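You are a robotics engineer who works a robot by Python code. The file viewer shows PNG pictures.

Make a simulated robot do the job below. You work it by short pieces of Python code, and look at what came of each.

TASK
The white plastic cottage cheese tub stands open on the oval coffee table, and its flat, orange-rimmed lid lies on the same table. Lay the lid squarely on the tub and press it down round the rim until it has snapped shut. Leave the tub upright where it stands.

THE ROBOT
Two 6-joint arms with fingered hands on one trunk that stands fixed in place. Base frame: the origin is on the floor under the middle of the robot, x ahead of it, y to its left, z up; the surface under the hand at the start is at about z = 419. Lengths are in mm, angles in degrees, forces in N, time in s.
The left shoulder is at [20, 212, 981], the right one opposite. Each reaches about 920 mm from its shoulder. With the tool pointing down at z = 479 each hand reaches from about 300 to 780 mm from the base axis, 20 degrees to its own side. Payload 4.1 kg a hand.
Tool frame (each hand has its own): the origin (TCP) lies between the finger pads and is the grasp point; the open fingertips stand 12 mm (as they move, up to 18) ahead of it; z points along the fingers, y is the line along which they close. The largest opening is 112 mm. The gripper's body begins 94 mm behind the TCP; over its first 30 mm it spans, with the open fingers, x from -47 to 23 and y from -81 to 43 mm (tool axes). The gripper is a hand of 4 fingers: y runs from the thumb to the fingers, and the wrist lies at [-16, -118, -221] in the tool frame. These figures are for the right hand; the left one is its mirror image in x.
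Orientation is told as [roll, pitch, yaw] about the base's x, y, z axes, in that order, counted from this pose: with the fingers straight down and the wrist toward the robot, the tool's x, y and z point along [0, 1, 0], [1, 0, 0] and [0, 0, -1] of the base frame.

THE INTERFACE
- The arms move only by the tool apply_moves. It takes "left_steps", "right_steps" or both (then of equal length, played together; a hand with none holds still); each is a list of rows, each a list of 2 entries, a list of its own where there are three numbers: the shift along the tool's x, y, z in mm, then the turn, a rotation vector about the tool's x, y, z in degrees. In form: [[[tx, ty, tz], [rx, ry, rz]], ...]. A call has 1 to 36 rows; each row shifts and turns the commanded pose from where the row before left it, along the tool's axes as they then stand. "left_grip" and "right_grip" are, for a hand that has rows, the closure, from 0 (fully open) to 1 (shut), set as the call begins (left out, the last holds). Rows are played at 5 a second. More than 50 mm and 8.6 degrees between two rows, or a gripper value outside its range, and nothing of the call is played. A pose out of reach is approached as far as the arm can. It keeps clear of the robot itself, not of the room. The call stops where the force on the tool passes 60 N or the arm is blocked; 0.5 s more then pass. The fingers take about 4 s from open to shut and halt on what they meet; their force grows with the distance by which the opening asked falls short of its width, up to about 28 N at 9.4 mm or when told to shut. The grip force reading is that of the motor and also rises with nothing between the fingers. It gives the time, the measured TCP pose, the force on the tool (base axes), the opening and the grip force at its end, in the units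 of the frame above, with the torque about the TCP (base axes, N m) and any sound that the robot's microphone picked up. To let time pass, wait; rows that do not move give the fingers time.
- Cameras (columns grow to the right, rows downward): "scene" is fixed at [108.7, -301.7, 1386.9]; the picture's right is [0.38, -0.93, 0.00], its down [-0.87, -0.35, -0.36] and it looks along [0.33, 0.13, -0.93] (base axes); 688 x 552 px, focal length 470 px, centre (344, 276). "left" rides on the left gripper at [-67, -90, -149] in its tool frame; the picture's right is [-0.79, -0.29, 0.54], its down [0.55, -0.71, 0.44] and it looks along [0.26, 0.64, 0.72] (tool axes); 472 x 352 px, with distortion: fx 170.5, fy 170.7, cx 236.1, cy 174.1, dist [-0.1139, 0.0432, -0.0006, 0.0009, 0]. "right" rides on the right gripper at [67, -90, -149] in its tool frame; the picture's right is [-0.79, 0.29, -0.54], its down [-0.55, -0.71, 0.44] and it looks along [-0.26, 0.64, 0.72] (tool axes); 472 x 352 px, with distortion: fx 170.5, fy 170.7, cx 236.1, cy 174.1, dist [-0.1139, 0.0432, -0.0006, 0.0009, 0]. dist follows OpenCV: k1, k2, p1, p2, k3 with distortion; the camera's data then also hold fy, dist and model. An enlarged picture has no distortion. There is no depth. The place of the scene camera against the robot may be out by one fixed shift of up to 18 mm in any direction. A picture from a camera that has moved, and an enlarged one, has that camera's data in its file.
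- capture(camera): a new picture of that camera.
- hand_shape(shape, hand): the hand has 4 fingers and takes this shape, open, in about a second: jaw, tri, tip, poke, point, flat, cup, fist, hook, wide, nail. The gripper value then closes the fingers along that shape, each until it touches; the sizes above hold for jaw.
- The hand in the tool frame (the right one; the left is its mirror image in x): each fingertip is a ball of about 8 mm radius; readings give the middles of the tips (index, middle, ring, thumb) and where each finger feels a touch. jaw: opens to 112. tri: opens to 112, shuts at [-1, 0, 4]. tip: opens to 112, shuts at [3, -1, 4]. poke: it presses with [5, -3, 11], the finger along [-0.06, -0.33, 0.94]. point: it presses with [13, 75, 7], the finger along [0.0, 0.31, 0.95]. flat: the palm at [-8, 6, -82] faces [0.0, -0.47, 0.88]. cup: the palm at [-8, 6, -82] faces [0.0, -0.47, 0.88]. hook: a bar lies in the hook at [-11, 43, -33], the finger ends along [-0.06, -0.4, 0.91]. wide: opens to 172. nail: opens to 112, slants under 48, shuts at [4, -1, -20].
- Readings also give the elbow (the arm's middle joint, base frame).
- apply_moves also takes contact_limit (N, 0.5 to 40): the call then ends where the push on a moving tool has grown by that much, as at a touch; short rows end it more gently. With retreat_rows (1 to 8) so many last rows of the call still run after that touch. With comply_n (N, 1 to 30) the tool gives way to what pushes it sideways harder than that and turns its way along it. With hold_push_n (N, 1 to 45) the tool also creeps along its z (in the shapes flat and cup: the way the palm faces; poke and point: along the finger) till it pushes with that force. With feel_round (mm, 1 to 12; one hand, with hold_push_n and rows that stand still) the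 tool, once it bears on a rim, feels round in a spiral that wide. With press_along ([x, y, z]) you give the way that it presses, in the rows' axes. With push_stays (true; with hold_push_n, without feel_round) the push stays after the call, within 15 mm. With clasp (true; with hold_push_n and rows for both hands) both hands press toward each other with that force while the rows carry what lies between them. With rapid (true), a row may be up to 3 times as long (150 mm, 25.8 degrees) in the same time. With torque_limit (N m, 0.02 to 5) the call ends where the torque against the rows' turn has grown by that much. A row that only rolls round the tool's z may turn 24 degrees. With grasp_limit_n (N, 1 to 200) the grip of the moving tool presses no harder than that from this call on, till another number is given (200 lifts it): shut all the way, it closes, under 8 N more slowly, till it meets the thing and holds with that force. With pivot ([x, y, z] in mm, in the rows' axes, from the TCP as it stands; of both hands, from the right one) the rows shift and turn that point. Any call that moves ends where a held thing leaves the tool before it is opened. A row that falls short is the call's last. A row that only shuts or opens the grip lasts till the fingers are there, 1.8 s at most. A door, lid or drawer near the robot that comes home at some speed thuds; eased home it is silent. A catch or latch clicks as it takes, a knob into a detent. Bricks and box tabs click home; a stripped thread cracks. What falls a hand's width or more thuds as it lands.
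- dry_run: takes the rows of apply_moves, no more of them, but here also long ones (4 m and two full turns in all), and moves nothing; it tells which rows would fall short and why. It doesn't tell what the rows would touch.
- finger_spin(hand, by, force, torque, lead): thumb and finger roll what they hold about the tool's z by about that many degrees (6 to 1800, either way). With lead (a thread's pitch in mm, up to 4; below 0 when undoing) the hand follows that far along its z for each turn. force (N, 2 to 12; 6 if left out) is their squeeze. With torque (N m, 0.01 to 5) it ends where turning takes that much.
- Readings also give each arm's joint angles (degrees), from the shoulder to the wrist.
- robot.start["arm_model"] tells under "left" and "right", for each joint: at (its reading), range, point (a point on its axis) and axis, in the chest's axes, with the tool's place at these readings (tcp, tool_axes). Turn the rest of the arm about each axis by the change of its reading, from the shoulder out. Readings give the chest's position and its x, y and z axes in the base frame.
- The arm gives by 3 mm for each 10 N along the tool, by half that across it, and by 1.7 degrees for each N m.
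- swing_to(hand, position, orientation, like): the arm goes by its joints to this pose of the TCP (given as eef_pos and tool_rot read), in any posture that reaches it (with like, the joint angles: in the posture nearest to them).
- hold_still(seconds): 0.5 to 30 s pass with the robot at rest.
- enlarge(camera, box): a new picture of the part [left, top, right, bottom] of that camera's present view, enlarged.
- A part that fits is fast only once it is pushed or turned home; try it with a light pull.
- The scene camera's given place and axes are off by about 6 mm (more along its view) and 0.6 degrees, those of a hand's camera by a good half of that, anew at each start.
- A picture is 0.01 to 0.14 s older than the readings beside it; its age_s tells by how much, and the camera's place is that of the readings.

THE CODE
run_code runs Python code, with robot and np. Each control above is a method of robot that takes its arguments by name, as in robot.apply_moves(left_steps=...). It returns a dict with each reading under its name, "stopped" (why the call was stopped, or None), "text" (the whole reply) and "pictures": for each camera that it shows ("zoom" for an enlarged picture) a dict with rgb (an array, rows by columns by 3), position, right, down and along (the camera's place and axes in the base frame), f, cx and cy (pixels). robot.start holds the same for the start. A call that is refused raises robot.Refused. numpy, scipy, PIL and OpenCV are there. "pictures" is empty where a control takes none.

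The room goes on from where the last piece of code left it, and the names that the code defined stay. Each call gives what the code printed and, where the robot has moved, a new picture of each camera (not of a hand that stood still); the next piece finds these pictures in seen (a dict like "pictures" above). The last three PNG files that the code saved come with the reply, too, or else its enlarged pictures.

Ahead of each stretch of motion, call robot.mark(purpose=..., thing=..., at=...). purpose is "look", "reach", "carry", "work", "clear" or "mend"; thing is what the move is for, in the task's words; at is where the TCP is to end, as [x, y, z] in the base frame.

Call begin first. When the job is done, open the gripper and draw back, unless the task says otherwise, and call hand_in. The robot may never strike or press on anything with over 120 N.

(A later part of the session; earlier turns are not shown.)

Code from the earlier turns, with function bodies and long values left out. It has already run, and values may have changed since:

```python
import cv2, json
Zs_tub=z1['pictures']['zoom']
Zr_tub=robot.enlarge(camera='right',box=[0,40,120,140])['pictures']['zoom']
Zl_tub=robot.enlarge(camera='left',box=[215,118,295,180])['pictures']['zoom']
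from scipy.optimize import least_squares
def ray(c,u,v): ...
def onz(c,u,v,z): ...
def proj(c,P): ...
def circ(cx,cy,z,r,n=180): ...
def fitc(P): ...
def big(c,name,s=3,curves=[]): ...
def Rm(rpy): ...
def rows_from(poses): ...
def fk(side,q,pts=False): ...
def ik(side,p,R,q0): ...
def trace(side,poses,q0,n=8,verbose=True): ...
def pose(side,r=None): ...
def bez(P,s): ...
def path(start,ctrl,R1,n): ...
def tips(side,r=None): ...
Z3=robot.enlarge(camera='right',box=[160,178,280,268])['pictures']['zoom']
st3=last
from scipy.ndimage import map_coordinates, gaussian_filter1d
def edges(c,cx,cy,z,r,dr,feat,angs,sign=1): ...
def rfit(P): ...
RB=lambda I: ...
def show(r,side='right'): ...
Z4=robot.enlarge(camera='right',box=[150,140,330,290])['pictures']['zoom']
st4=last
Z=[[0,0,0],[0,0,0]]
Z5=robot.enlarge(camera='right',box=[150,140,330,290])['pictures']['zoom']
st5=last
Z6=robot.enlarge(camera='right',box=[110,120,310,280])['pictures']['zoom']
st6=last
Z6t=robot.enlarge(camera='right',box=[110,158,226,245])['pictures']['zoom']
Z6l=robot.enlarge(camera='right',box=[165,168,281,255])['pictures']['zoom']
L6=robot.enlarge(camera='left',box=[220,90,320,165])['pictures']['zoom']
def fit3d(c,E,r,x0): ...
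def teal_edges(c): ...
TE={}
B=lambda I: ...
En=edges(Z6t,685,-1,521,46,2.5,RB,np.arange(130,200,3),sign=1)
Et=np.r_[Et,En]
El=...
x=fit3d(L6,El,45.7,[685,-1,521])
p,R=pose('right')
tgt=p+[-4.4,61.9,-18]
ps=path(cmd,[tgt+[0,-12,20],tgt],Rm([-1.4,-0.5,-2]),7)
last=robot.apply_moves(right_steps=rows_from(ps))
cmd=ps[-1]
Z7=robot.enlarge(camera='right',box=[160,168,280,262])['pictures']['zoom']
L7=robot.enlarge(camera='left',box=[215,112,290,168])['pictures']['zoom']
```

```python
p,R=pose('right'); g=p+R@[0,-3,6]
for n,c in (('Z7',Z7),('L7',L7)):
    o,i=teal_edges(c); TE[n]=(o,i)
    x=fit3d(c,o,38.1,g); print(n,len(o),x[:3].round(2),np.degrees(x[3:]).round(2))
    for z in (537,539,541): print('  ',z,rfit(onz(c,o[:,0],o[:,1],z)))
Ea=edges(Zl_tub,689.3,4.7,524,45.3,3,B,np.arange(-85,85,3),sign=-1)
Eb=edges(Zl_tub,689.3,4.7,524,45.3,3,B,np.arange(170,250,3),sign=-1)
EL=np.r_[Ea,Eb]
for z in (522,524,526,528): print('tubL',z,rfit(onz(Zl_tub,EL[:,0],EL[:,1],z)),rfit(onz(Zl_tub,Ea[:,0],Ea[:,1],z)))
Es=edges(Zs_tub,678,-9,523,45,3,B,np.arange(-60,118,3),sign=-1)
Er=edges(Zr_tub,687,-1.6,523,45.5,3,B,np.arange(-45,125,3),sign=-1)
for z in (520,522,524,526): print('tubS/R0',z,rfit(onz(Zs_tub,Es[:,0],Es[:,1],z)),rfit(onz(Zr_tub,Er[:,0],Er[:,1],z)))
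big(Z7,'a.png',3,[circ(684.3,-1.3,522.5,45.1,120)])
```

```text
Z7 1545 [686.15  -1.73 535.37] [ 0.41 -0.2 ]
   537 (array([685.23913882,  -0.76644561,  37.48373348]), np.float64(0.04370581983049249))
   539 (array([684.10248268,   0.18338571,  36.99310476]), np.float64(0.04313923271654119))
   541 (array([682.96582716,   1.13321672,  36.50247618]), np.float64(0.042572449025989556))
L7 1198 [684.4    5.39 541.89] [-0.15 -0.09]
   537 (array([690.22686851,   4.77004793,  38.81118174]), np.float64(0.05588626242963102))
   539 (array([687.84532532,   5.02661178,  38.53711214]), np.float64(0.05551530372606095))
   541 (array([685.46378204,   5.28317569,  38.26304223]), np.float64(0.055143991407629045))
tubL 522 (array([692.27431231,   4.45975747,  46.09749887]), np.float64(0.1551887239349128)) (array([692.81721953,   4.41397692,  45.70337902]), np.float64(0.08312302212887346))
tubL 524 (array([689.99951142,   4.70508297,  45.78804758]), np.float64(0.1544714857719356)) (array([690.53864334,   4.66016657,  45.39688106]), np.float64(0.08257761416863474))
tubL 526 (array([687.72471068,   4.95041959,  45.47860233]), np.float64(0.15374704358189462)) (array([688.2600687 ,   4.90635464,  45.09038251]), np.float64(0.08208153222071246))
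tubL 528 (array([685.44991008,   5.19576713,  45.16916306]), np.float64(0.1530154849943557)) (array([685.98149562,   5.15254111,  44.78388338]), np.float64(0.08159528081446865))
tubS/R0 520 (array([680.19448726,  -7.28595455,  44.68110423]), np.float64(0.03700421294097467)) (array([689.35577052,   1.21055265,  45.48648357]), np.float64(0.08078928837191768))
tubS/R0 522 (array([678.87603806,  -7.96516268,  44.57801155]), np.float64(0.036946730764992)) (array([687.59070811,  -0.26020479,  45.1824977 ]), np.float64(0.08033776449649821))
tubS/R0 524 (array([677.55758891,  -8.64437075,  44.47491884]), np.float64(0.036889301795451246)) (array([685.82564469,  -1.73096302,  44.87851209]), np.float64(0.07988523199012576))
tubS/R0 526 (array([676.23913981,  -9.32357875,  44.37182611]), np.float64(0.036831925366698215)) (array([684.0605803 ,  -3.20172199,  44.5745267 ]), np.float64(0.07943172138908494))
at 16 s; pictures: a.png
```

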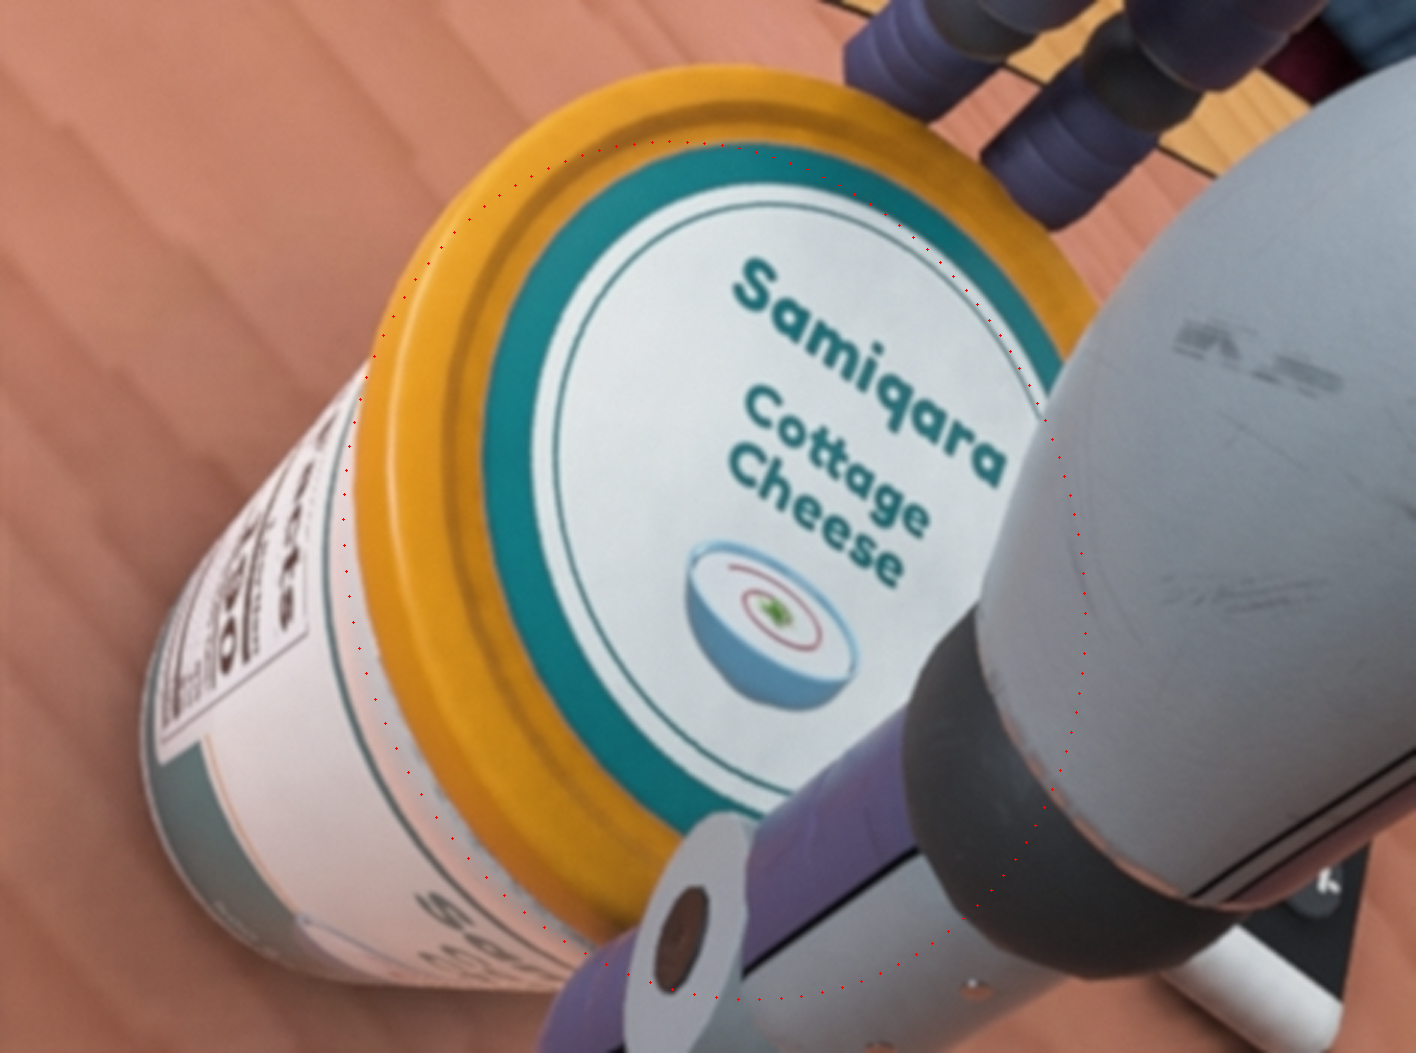

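```python
p,R=cmd
ps=[(p,R)]+[(p+[-1.0*min(1,d/5),0.2*min(1,d/5),-d],R) for d in (2.5,5,7,8.5,10,11,12,13,14,15,16,17,18)]
last=robot.apply_moves(right_steps=rows_from(ps),contact_limit=3.5)
show(last); st8=last; print(tips('right'))
def views():
    a=robot.enlarge(camera='right',box=[160,168,280,262])['pictures']['zoom']
    b=robot.enlarge(camera='left',box=[215,112,290,168])['pictures']['zoom']
    big(a,'a.png',3); big(b,'b.png',3)
    for n,c in (('R',a),('L',b)):
        try:
            o,i=teal_edges(c); x=fit3d(c,o,38.1,[685,2,530]); print(n,len(o),x[:3].round(2),np.degrees(x[3:]).round(2))
            if n=='L': print('  L at z=530',rfit(onz(c,o[:,0],o[:,1],530)))
        except Exception as e: print(n,e)
    return a,b
Z8,L8=views()
```

```text
stopped: stopped in row 5 (right hand): the force on the tool changed by as much as was asked; the commanded pose now lies on the row's line, as far along as the tool got
t: 17.8
right_eef_pos: [685.4, -1.0, 537.4]
right_tool_rot: [-1.5, -0.5, -1.7]
right_force: [-1.8, -1.5, -0.1]
right_moment: [0.02, 0.01, 0.02]
right_opening: 93.2
right_finger_force: 6.9
right_shape: tri
right_fingertips: [[11.4, 49.6, 4.9], [-11.7, 49.1, 3.6], [-27.4, -24.3, -62.7], [0.2, -59.4, 2.3]]
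right_touch: [[9.9, 42.4, 4.0], [-9.4, 43.4, 3.5], -, [0.4, -52.0, 2.0]]
right_joint angles: [-9.6, 95.4, 0.0, 37.8, 111.3, -25.9, -117.6]
right_elbow: [381.3, -130.1, 934.4]
right joints allow a turn about the tool's z of: [30.0, -10.0]
stopped in row 5 (right hand): the force on the tool changed by as much as was asked; the commanded pose now lies on the row's line, as far along as the tool got
[[735.35588493   8.79013201 532.63629593]
 [734.15546804 -14.24244786 534.53610219]
 [659.79475289 -26.00070834 600.58129393]
 [626.05265117   0.9011742  534.5772843 ]]
R 1543 [683.68  -0.57 529.77] [0.86 0.86]
L 1206 [682.19   5.85 535.46] [0.36 1.06]
  L at z=530 (array([688.45256113,   5.09615982,  38.84506667]), np.float64(0.28028376259199916))
at 18 s; pictures: scene, right, a.png, b.png
```

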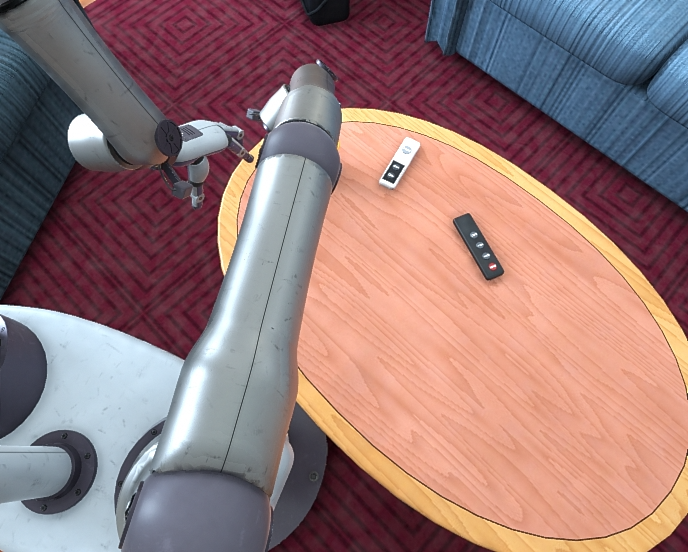

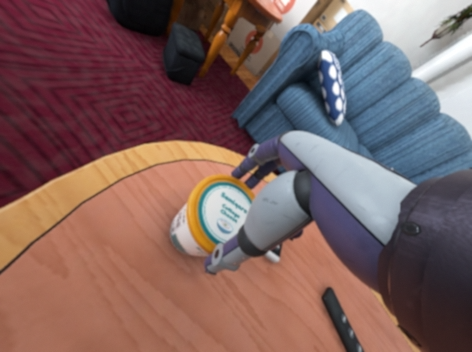

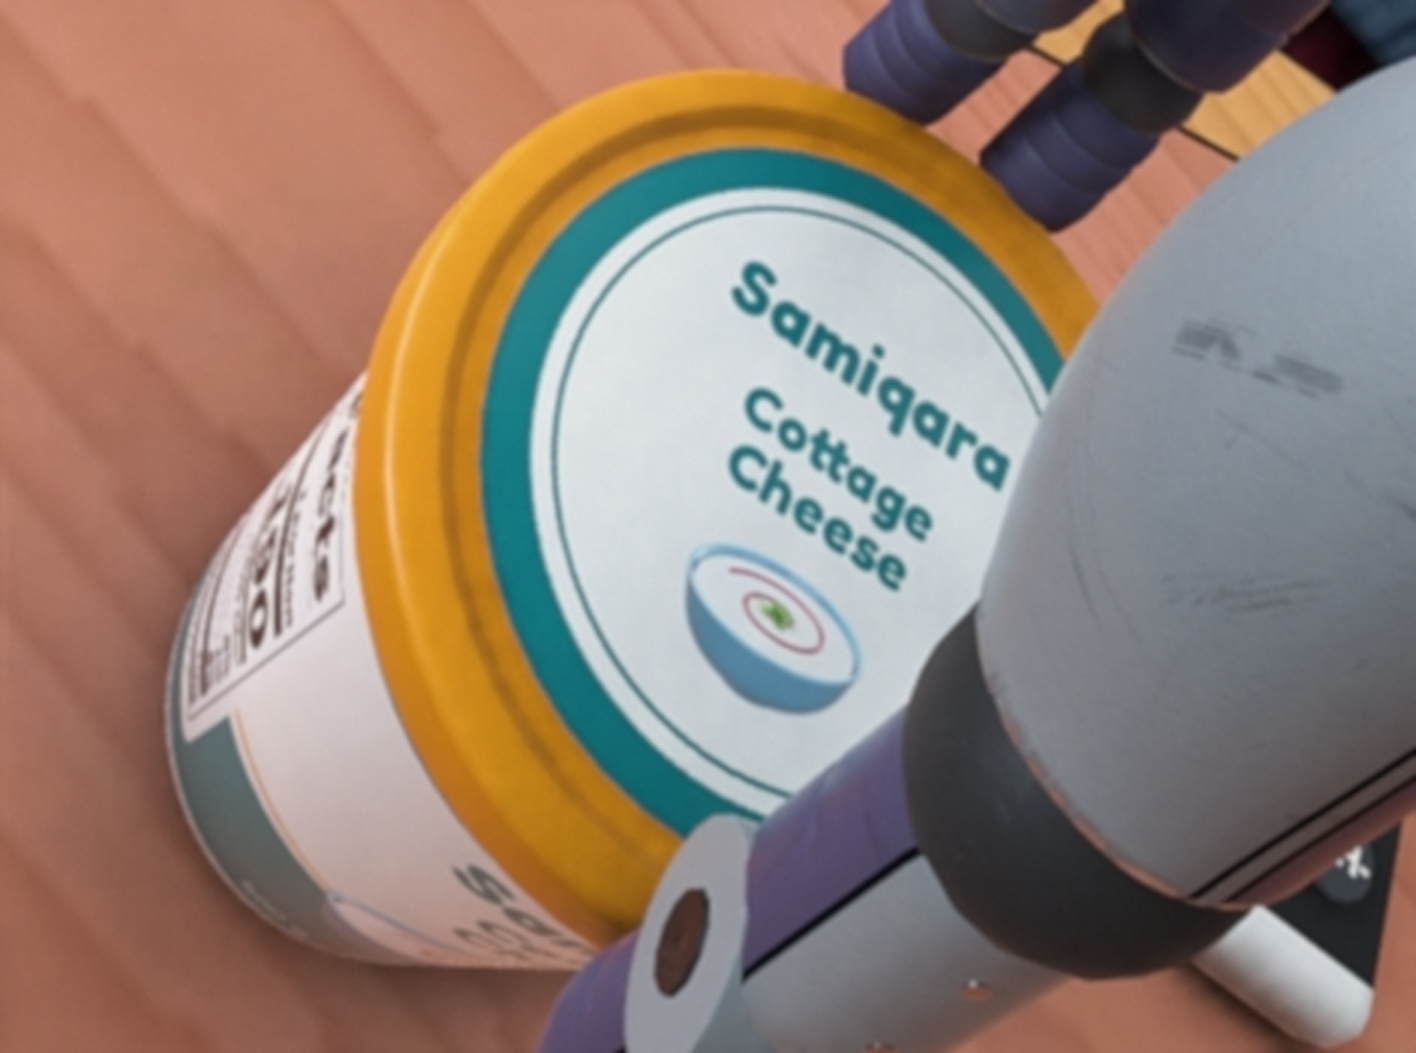

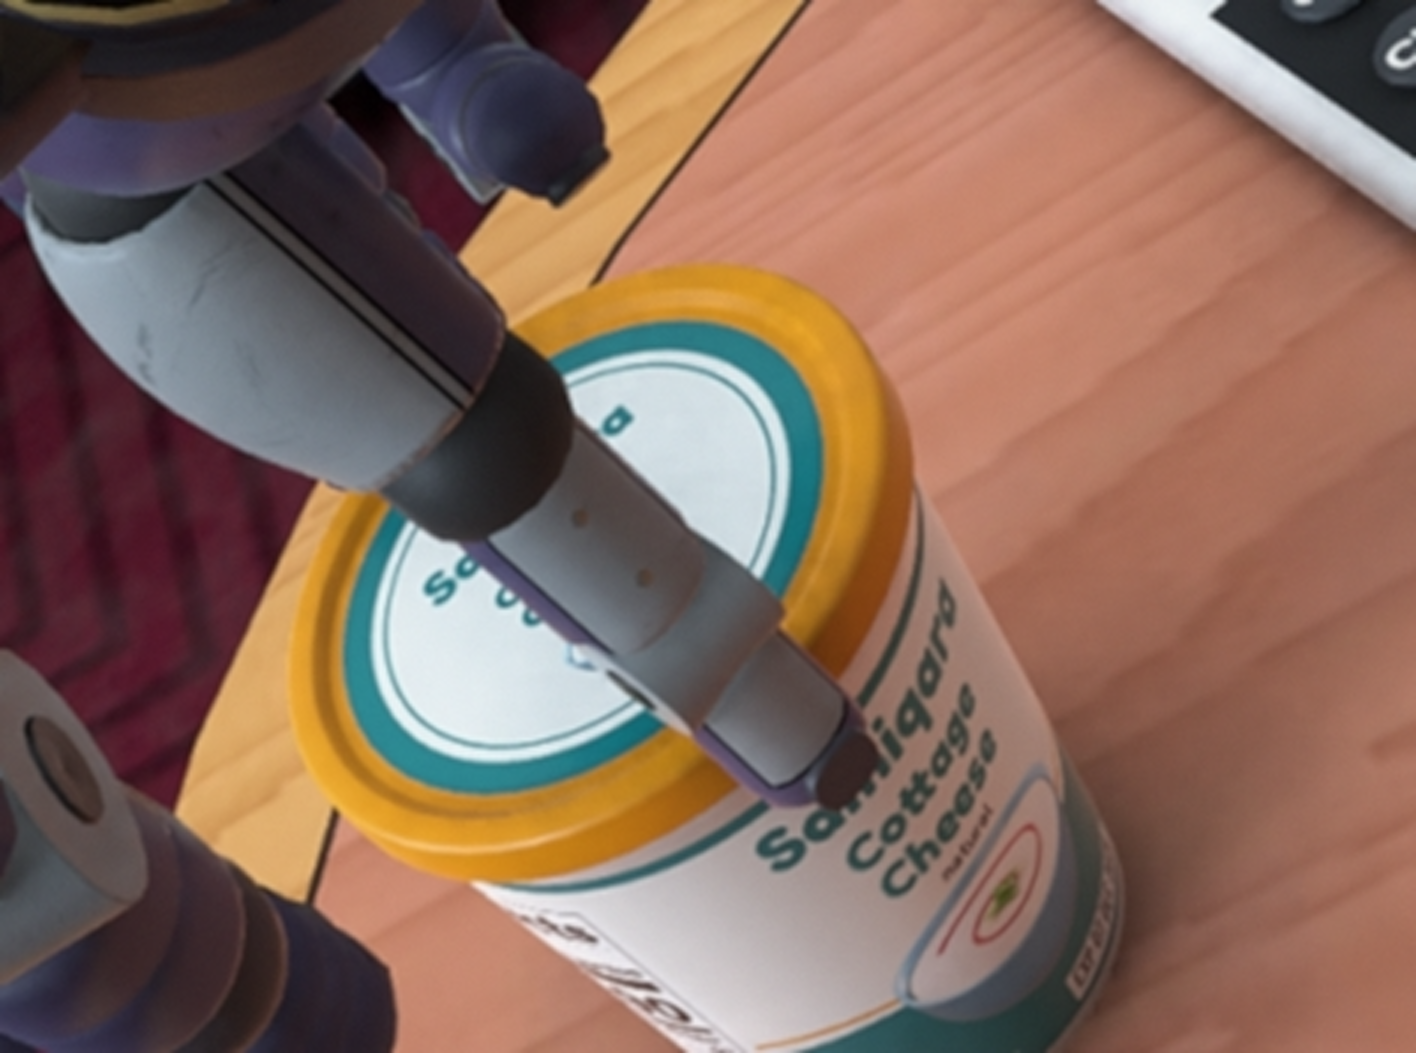

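```python
last=robot.apply_moves(right_steps=[[[-0.6,0,0],[0,0,0]]]+[Z]*4,hold_push_n=6)
show(last); st9=last; print(tips('right'))
Z9,L9=views()
```

```text
stopped: None
t: 19.0
right_eef_pos: [686.6, -1.7, 533.7]
right_tool_rot: [-1.5, -0.7, -1.8]
right_force: [-3.4, -1.3, 5.6]
right_mean force: [-2.3, -0.43, 4.51]
right_moment: [-0.03, 0.06, 0.05]
right_opening: 92.6
right_finger_force: 7.6
right_shape: tri
right_fingertips: [[10.7, 48.4, 5.2], [-10.9, 48.1, 4.2], [-27.4, -24.3, -62.7], [0.4, -60.0, 2.6]]
right_touch: [[10.1, 43.0, 4.2], [-10.1, 41.8, 4.4], -, [0.6, -52.6, 0.2]]
right_joint angles: [-9.4, 96.0, 0.0, 36.9, 111.5, -25.7, -118.0]
right_elbow: [382.7, -131.7, 928.5]
right joints allow a turn about the tool's z of: [30.0, -10.0]
[[735.37110702   7.33273286 528.81340025]
 [734.37474863 -14.21302357 530.37469776]
 [660.73087373 -26.64905801 596.79415829]
 [626.67636968   0.51514262 530.35759488]]
R 1551 [684.33  -1.99 528.01] [ 0.45 -0.36]
L 1191 [682.4    5.5  534.15] [-0.06 -0.25]
  L at z=530 (array([687.19456859,   5.00327939,  38.65712346]), np.float64(0.07312131244265885))
at 19 s; pictures: scene, right, a.png, b.png
```

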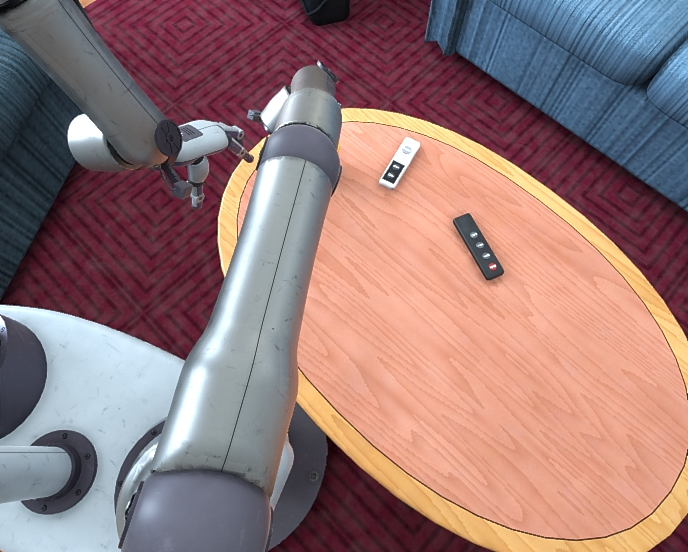

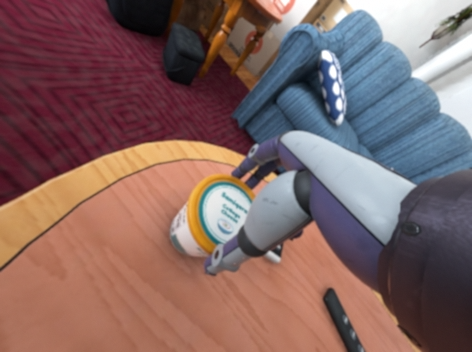

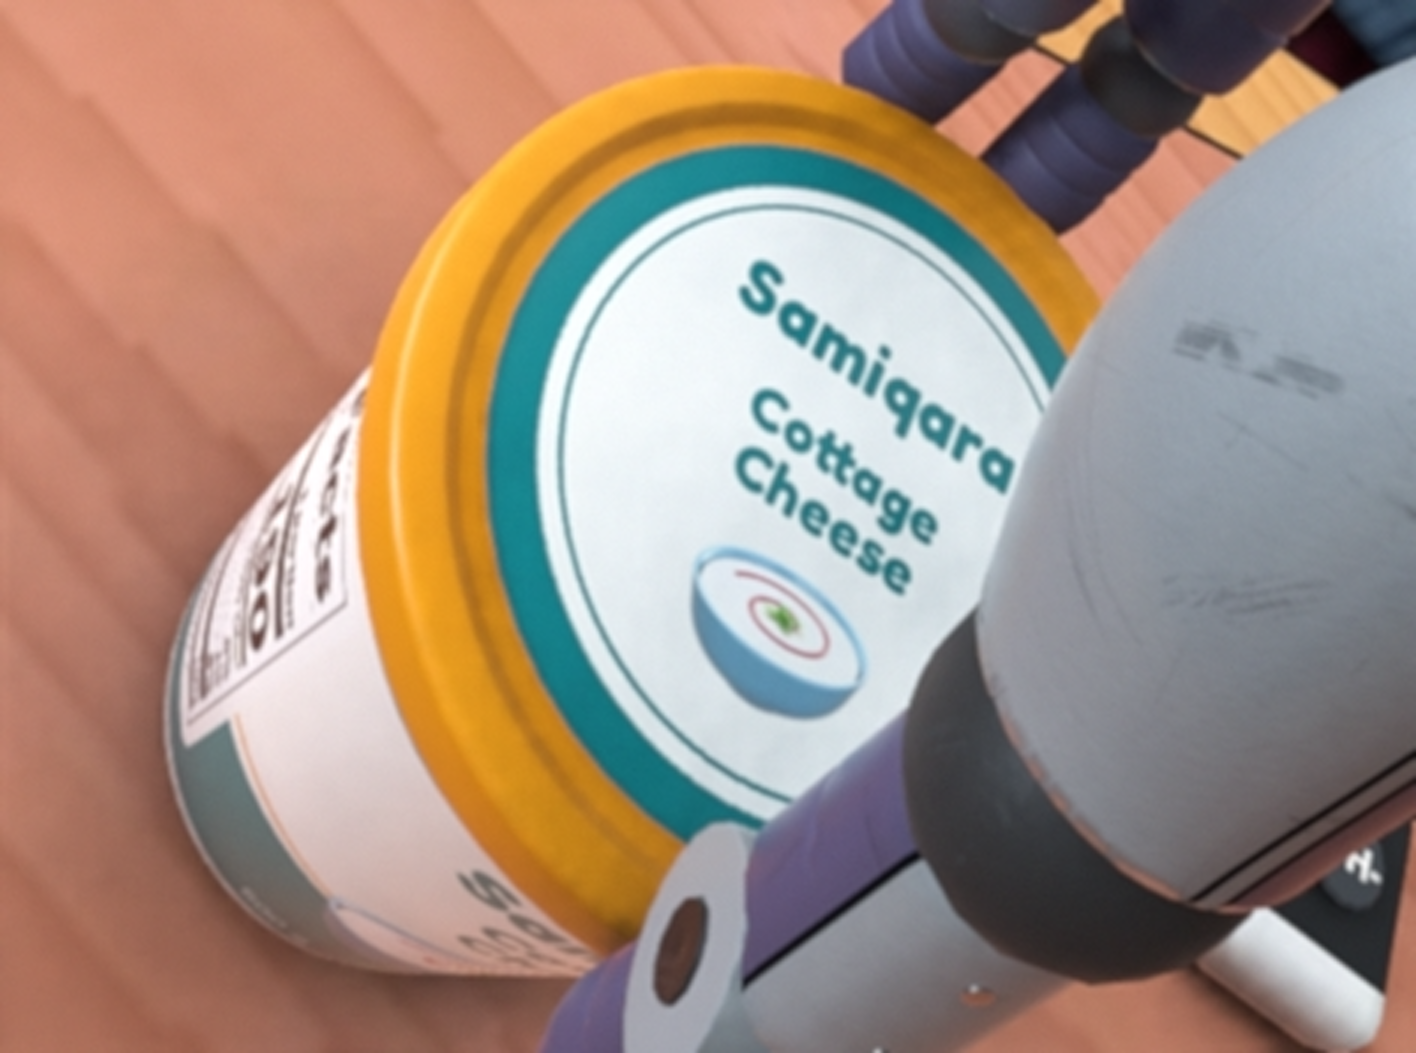

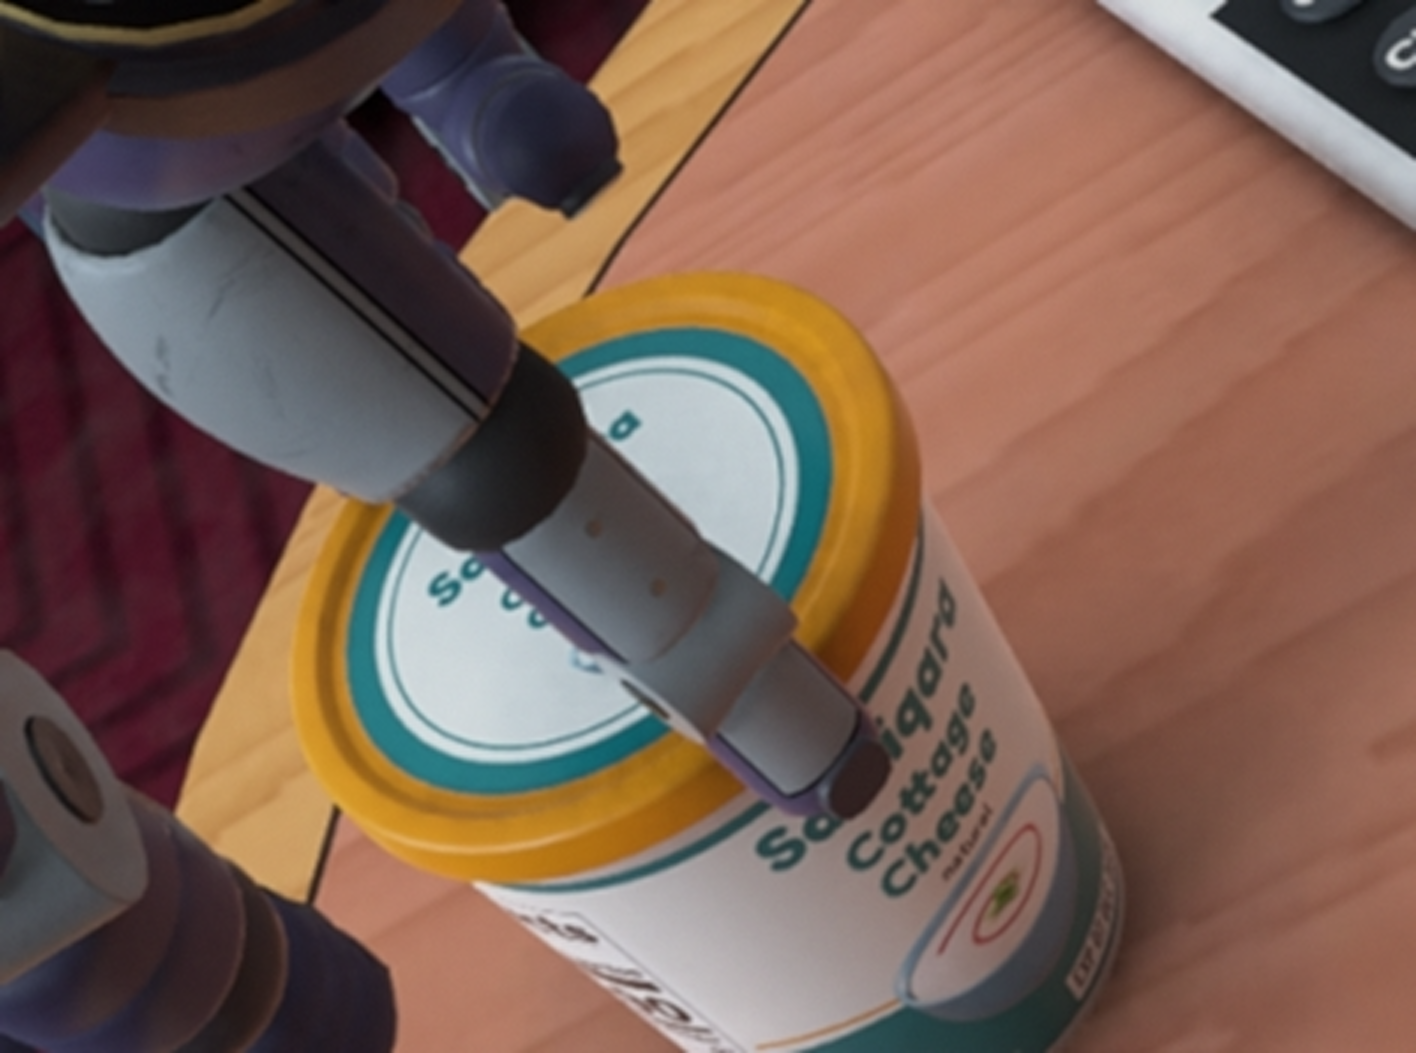

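```python
robot.mark(purpose='clear',thing='orange-rimmed lid',at=[685,-1.5,551])
p,R=pose('right')
R1=Rm([0,-0.5,-2])
ps=[(p,R),(p+[-1,0,1],R),(p+[-1.5,0,1.5],R),(p+[-1.5,0,2],R),(p+[-1.5,0,3],R)]
ps+=path(ps[-1],[[685,-1.7,552]],R1,4)[1:]
last=robot.apply_moves(right_steps=rows_from(ps),right_grip=0.04)
show(last)
Z10,L10=views()
robot.mark(purpose='reach',thing='rim of the lid',at=[685,-1.5,547])
last=robot.apply_moves(right_steps=[Z],right_grip=0.385,grasp_limit_n=200)
show(last); print(tips('right'))
Z11,L11=views()
```

```text
stopped: None
t: 20.8
right_eef_pos: [684.2, -2.3, 550.0]
right_tool_rot: [-0.4, -0.3, -2.0]
right_force: [-0.3, 0.2, -0.4]
right_moment: [-0.01, 0.03, 0.0]
right_opening: 105.9
right_finger_force: 0.1
right_shape: tri
right_fingertips: [[12.0, 60.4, 4.2], [-10.9, 61.1, 4.3], [-26.8, -22.1, -45.6], [0.0, -63.6, 3.1]]
right_joint angles: [-9.6, 92.9, 0.0, 41.1, 110.9, -25.0, -115.9]
right_elbow: [388.3, -137.1, 950.9]
right joints allow a turn about the tool's z of: [30.0, -10.0]
heard: snap
R 1644 [682.37  -1.52 528.5 ] [ 0.46 -0.39]
L 1280 [681.45   5.53 534.12] [-0.06 -0.24]
  L at z=530 (array([686.20380404,   5.03340413,  38.65784483]), np.float64(0.07134151870858219))
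stopped: None
t: 22.5
right_eef_pos: [684.0, -2.4, 549.7]
right_tool_rot: [-0.3, -0.2, -2.1]
right_force: [0.3, 0.2, -0.3]
right_mean force: [-0.08, -0.34, 0.1]
right_moment: [0.02, -0.01, -0.02]
right_opening: 69.3
right_finger_force: 0.1
right_shape: tri
right_fingertips: [[9.7, 42.2, 4.8], [-11.3, 41.4, 4.5], [-26.8, -22.1, -45.6], [-0.3, -42.8, 3.8]]
right_joint angles: [-9.6, 92.9, 0.0, 41.1, 111.0, -25.0, -116.0]
right_elbow: [388.3, -137.1, 950.9]
right joints allow a turn about the tool's z of: [30.0, -10.0]
[[726.54284025   5.72126125 544.99661199]
 [724.9725026  -15.23341039 545.4037681 ]
 [660.78213405 -28.12736262 595.3622767 ]
 [641.23053318  -1.15182238 545.75224614]]
R 1526 [682.37  -1.51 528.53] [ 0.47 -0.38]
L 1233 [681.45   5.55 534.16] [-0.08 -0.24]
  L at z=530 (array([686.26111051,   5.05485358,  38.66953942]), np.float64(0.0716371652308041))
at 23 s; pictures: scene, right, a.png, b.png
```

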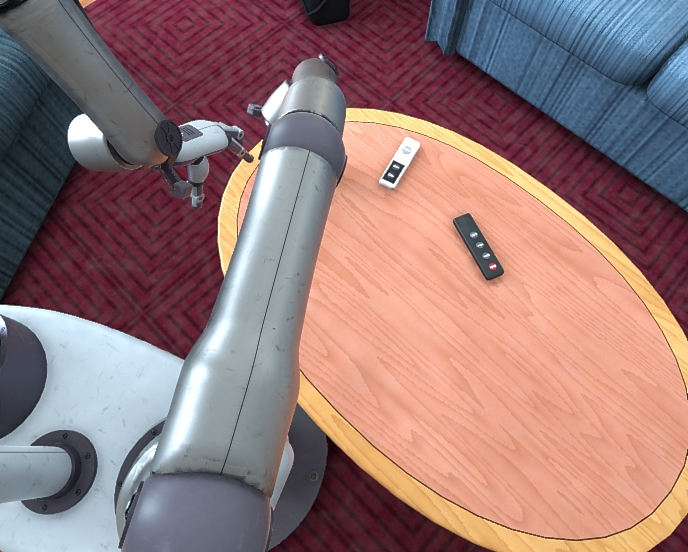

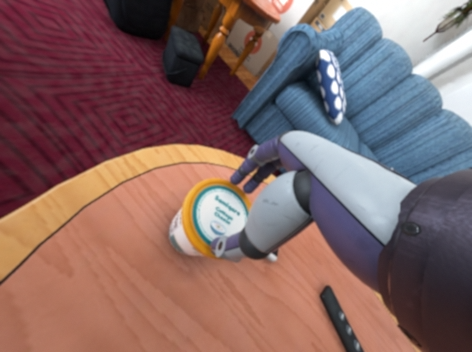

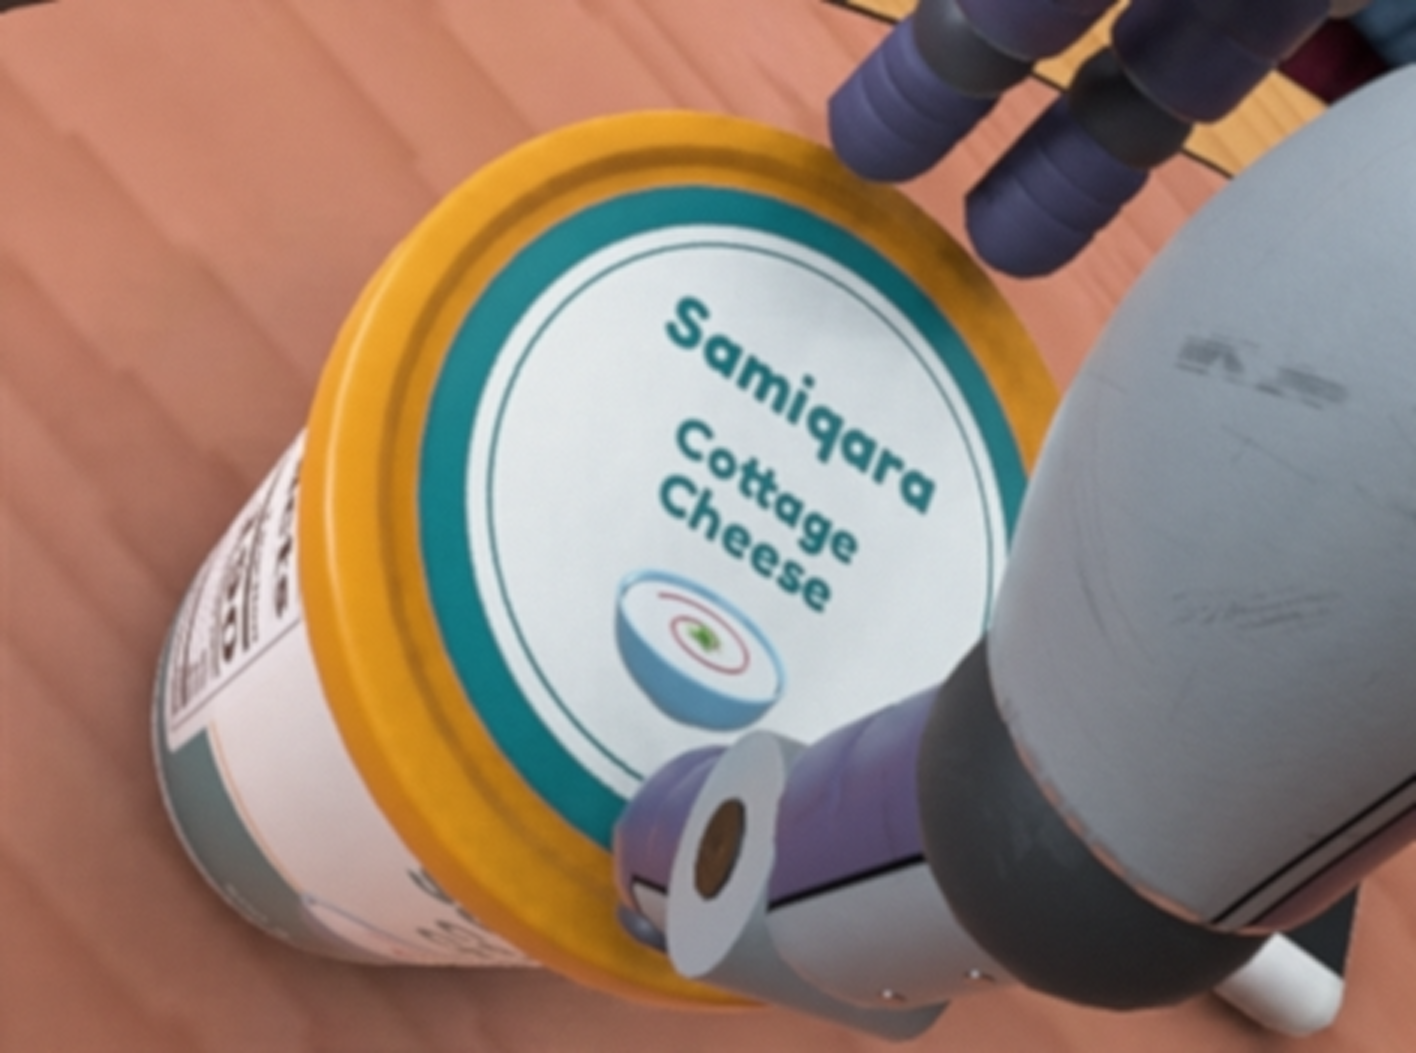

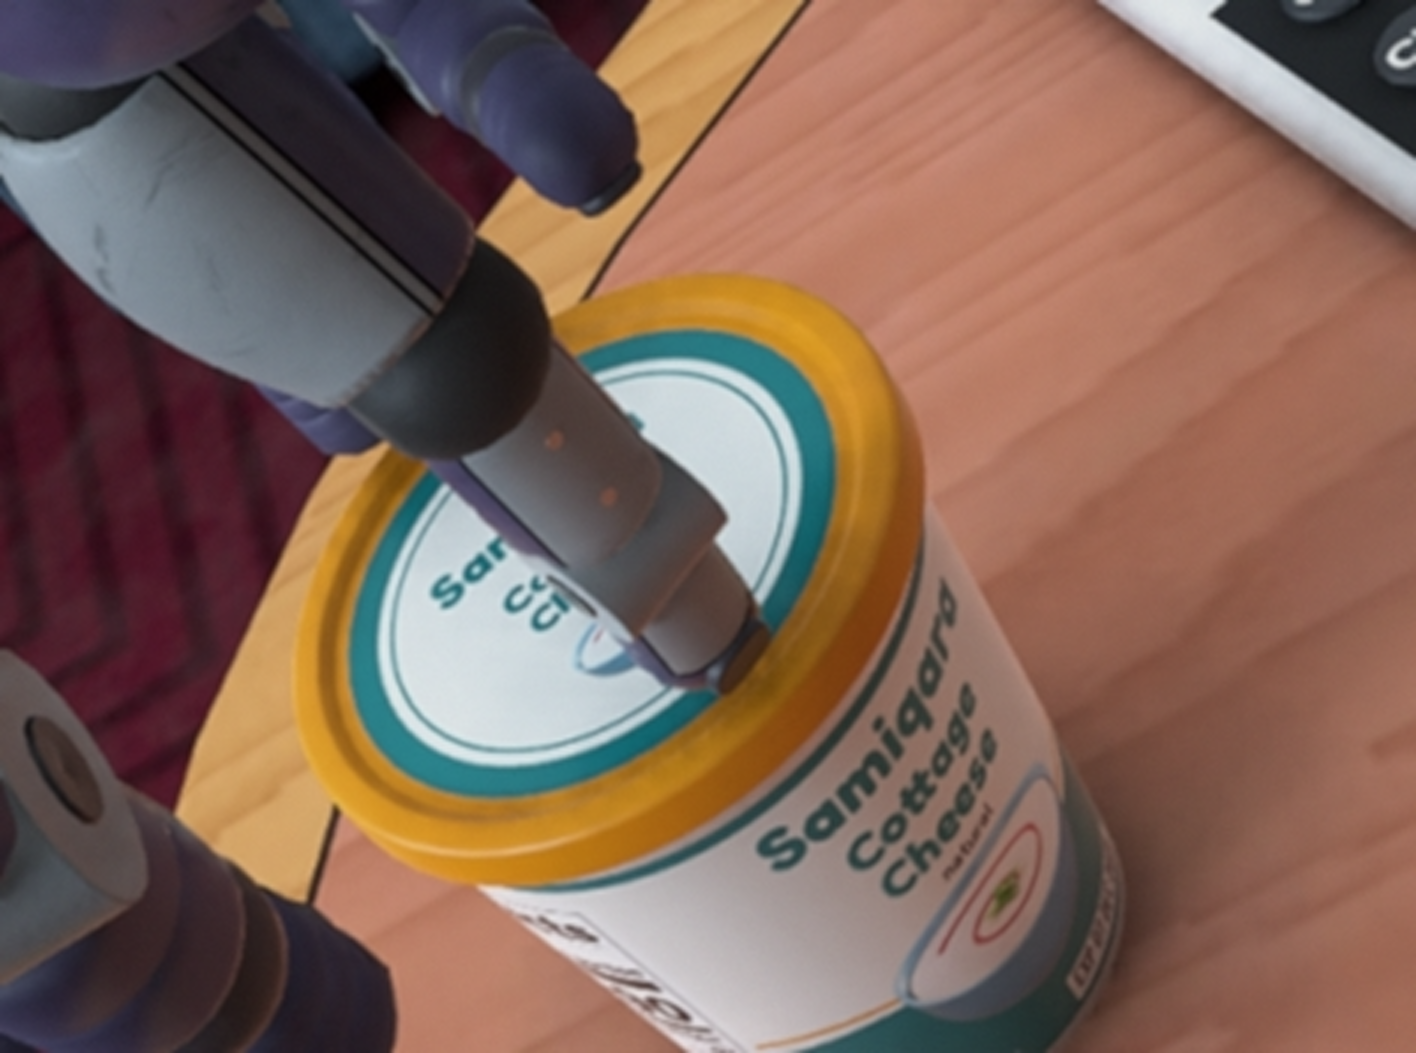

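```python
robot.mark(purpose='work',thing='rim of the lid',at=[683.5,-1.5,538])
last=robot.apply_moves(right_steps=[[[0.8,-1.2,3],[0,0,0]],[[0,0,2],[0,0,0]]]+[Z]*8,hold_push_n=30)
show(last); print(tips('right'))
Z12,L12=views()
```

```text
stopped: None
t: 25.0
right_eef_pos: [687.2, -2.2, 543.7]
right_tool_rot: [0.2, 0.4, -2.2]
right_force: [1.4, -1.0, 30.1]
right_mean force: [0.16, -0.84, 28.45]
right_moment: [0.06, 1.04, 0.0]
right_opening: 67.9
right_finger_force: 1.2
right_shape: tri
right_fingertips: [[9.1, 39.6, 4.4], [-10.8, 40.5, 4.1], [-27.8, -24.2, -56.2], [-0.9, -45.7, 3.2]]
right_touch: [[10.2, 39.9, 10.7], [-11.5, 39.9, 10.9], -, [3.2, -51.9, 12.1]]
right_joint angles: [-8.8, 94.3, 0.0, 38.3, 115.7, -25.1, -121.0]
right_elbow: [385.4, -139.6, 938.8]
right joints allow a turn about the tool's z of: [30.0, -10.0]
[[727.08929058   5.38963515 539.05544028]
 [727.22626058 -14.53123213 539.27968573]
 [662.33509971 -29.26144274 599.97019682]
 [641.47833221  -1.33303075 540.81599956]]
R 1364 [682.78  -1.91 528.26] [ 0.27 -0.32]
L 1191 [681.18   5.57 534.2 ] [-0.26 -0.22]
  L at z=530 (array([686.03673622,   5.07416852,  38.72647942]), np.float64(0.085096416810579))
at 25 s; pictures: scene, right, a.png, b.png
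```

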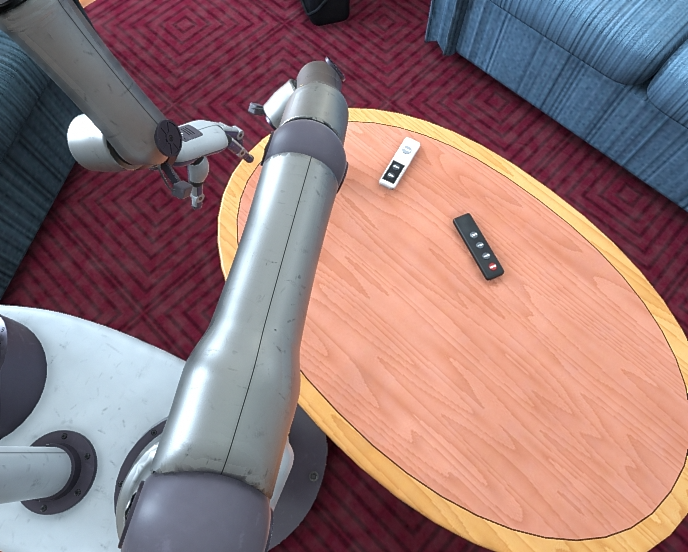

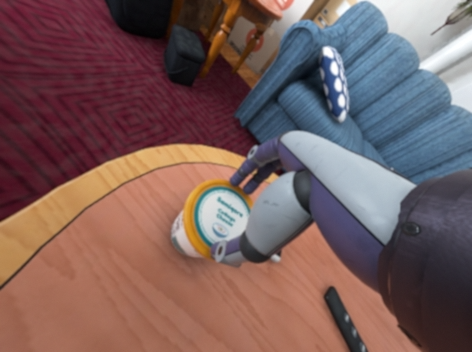

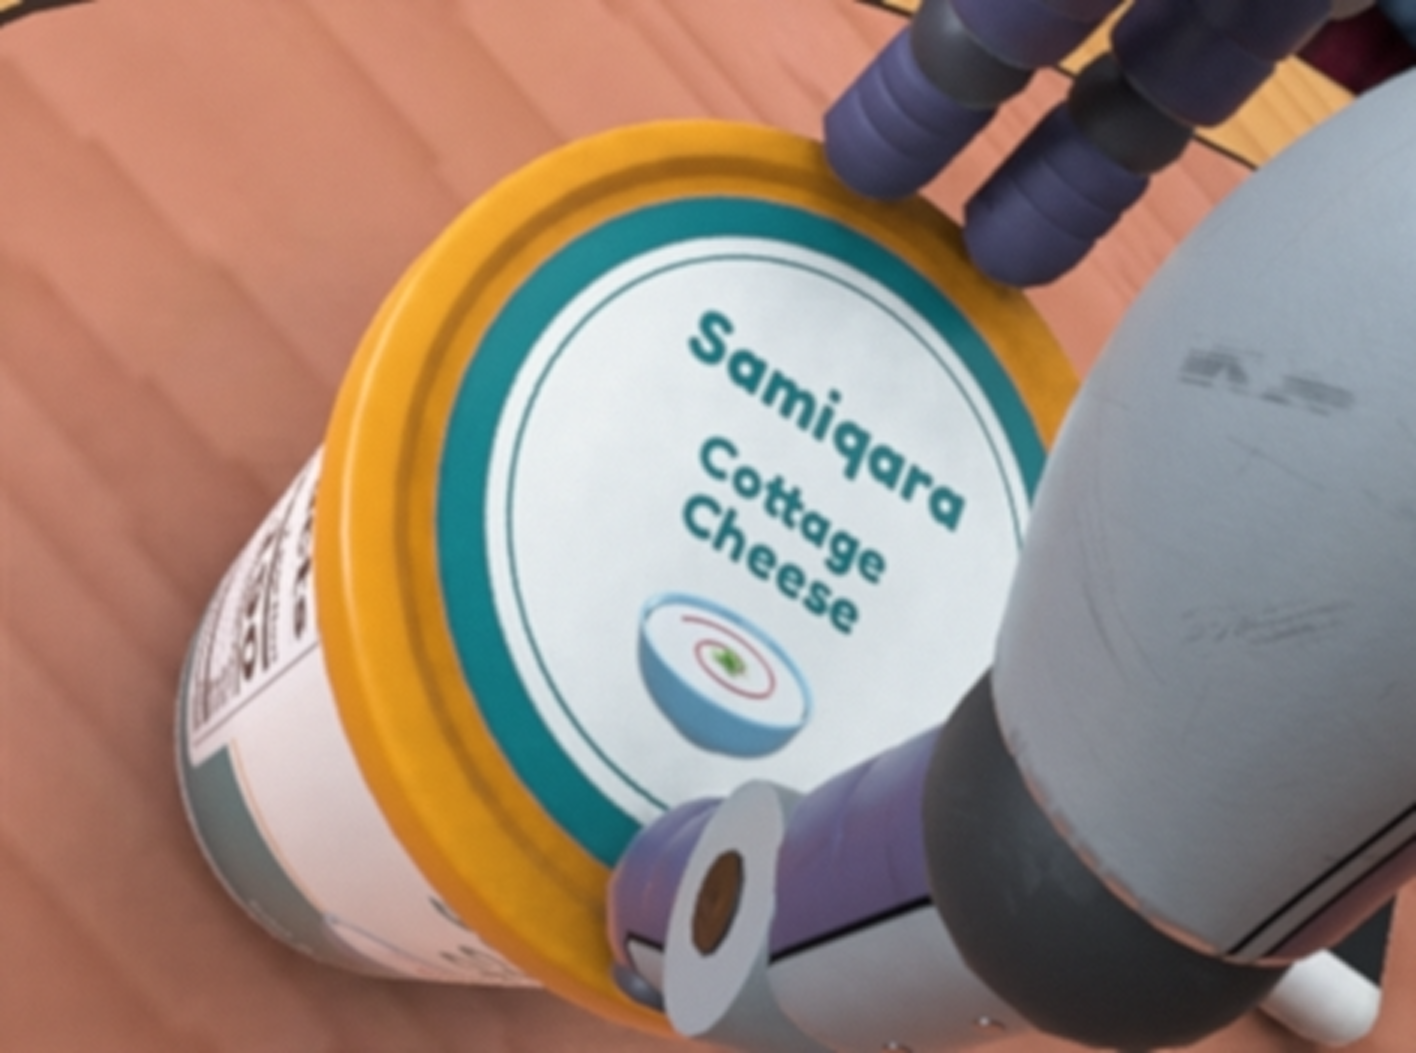

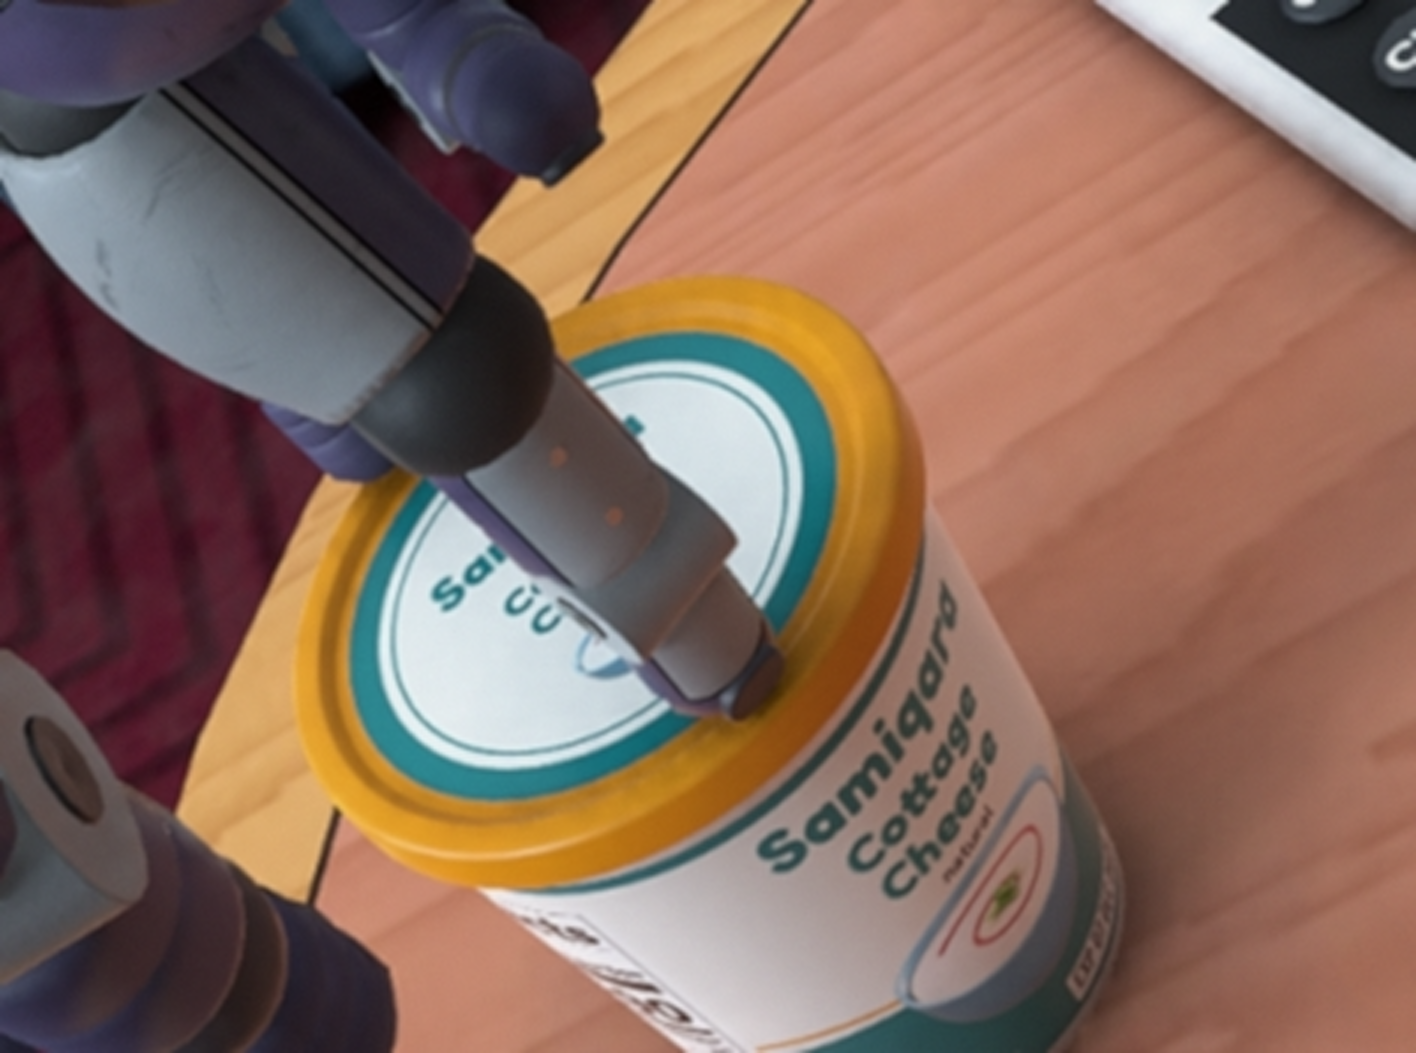

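```python
def shift(a,b,box):
    x0,y0,x1,y1=[v//3 for v in box]
    A=cv2.cvtColor(a['rgb'],cv2.COLOR_RGB2GRAY).astype(np.float32); Bm=cv2.cvtColor(b['rgb'],cv2.COLOR_RGB2GRAY).astype(np.float32)
    W=np.array([[1,0,x0],[0,1,y0]],np.float32)
    cc,W=cv2.findTransformECC(A[y0:y1,x0:x1],Bm,W,cv2.MOTION_TRANSLATION,(3,100,1e-6),None,3)
    return (W[:,2]-[x0,y0]).round(2)
print('px/mm',L9['f']/440)
for n,c in (('L8',L8),('L9',L9),('L10',L10),('L11',L11),('L12',L12)):
    print(n,'tub',shift(L9,c,(850,790,1000,920)),'lidL',shift(L9,c,(320,640,480,830)),'lidR',shift(L9,c,(700,300,880,520)))
# profile in the left camera, lid as reference
cx,cy,zl=681.45,5.55,534.15
def zfit(c,pts,r,cx=cx,cy=cy):
    pts=(np.array(pts,float)+.5)/3-.5
    f=lambda x:np.hypot(*(onz(c,pts[:,0],pts[:,1],x[0])[:,:2]-[cx,cy]).T)-x[1]
    s=least_squares(f,[528,r]); return s.x.round(2),s.fun.std().round(2)
print('lid bottom',zfit(L11,[[345,825],[400,868],[480,887],[560,880],[650,848],[740,790],[820,715],[885,625],[920,540],[925,480]],47.5))
print('lid top far',zfit(L11,[[293,670],[305,580],[345,500],[590,298],[660,277],[730,274],[800,293],[860,338]],47.5))
print('tub rim',zfit(Zl_tub,(EL[:,:2]+.5)*3-.5,45))
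big(Zl_tub,'a.png',3,[circ(cx,cy,531.5,44.5,60),circ(cx,cy,526.5,44.5,60)])
big(L11,'b.png',3,[circ(cx,cy,531.5,44.5,60)])
```

```text
px/mm 2.3693181818181817
L8 tub [-0.05 -0.06] lidL [-1.01  0.24] lidR [-2.75 -2.37]
L9 tub [0.02 0.  ] lidL [0.02 0.01] lidR [-0.02 -0.02]
L10 tub [ 0.07 -0.19] lidL [0.54 0.77] lidR [1.17 0.45]
L11 tub [ 0.14 -0.21] lidL [0.6  0.78] lidR [1.44 0.56]
L12 tub [0.27 0.48] lidL [0.79 1.54] lidR [1.48 1.34]
lid bottom (array([529.35,  49.  ]), np.float64(0.2))
lid top far (array([536.39,  46.33]), np.float64(0.52))
tub rim (array([531.53,  44.59]), np.float64(0.18))
at 25 s; pictures: a.png, b.png
```

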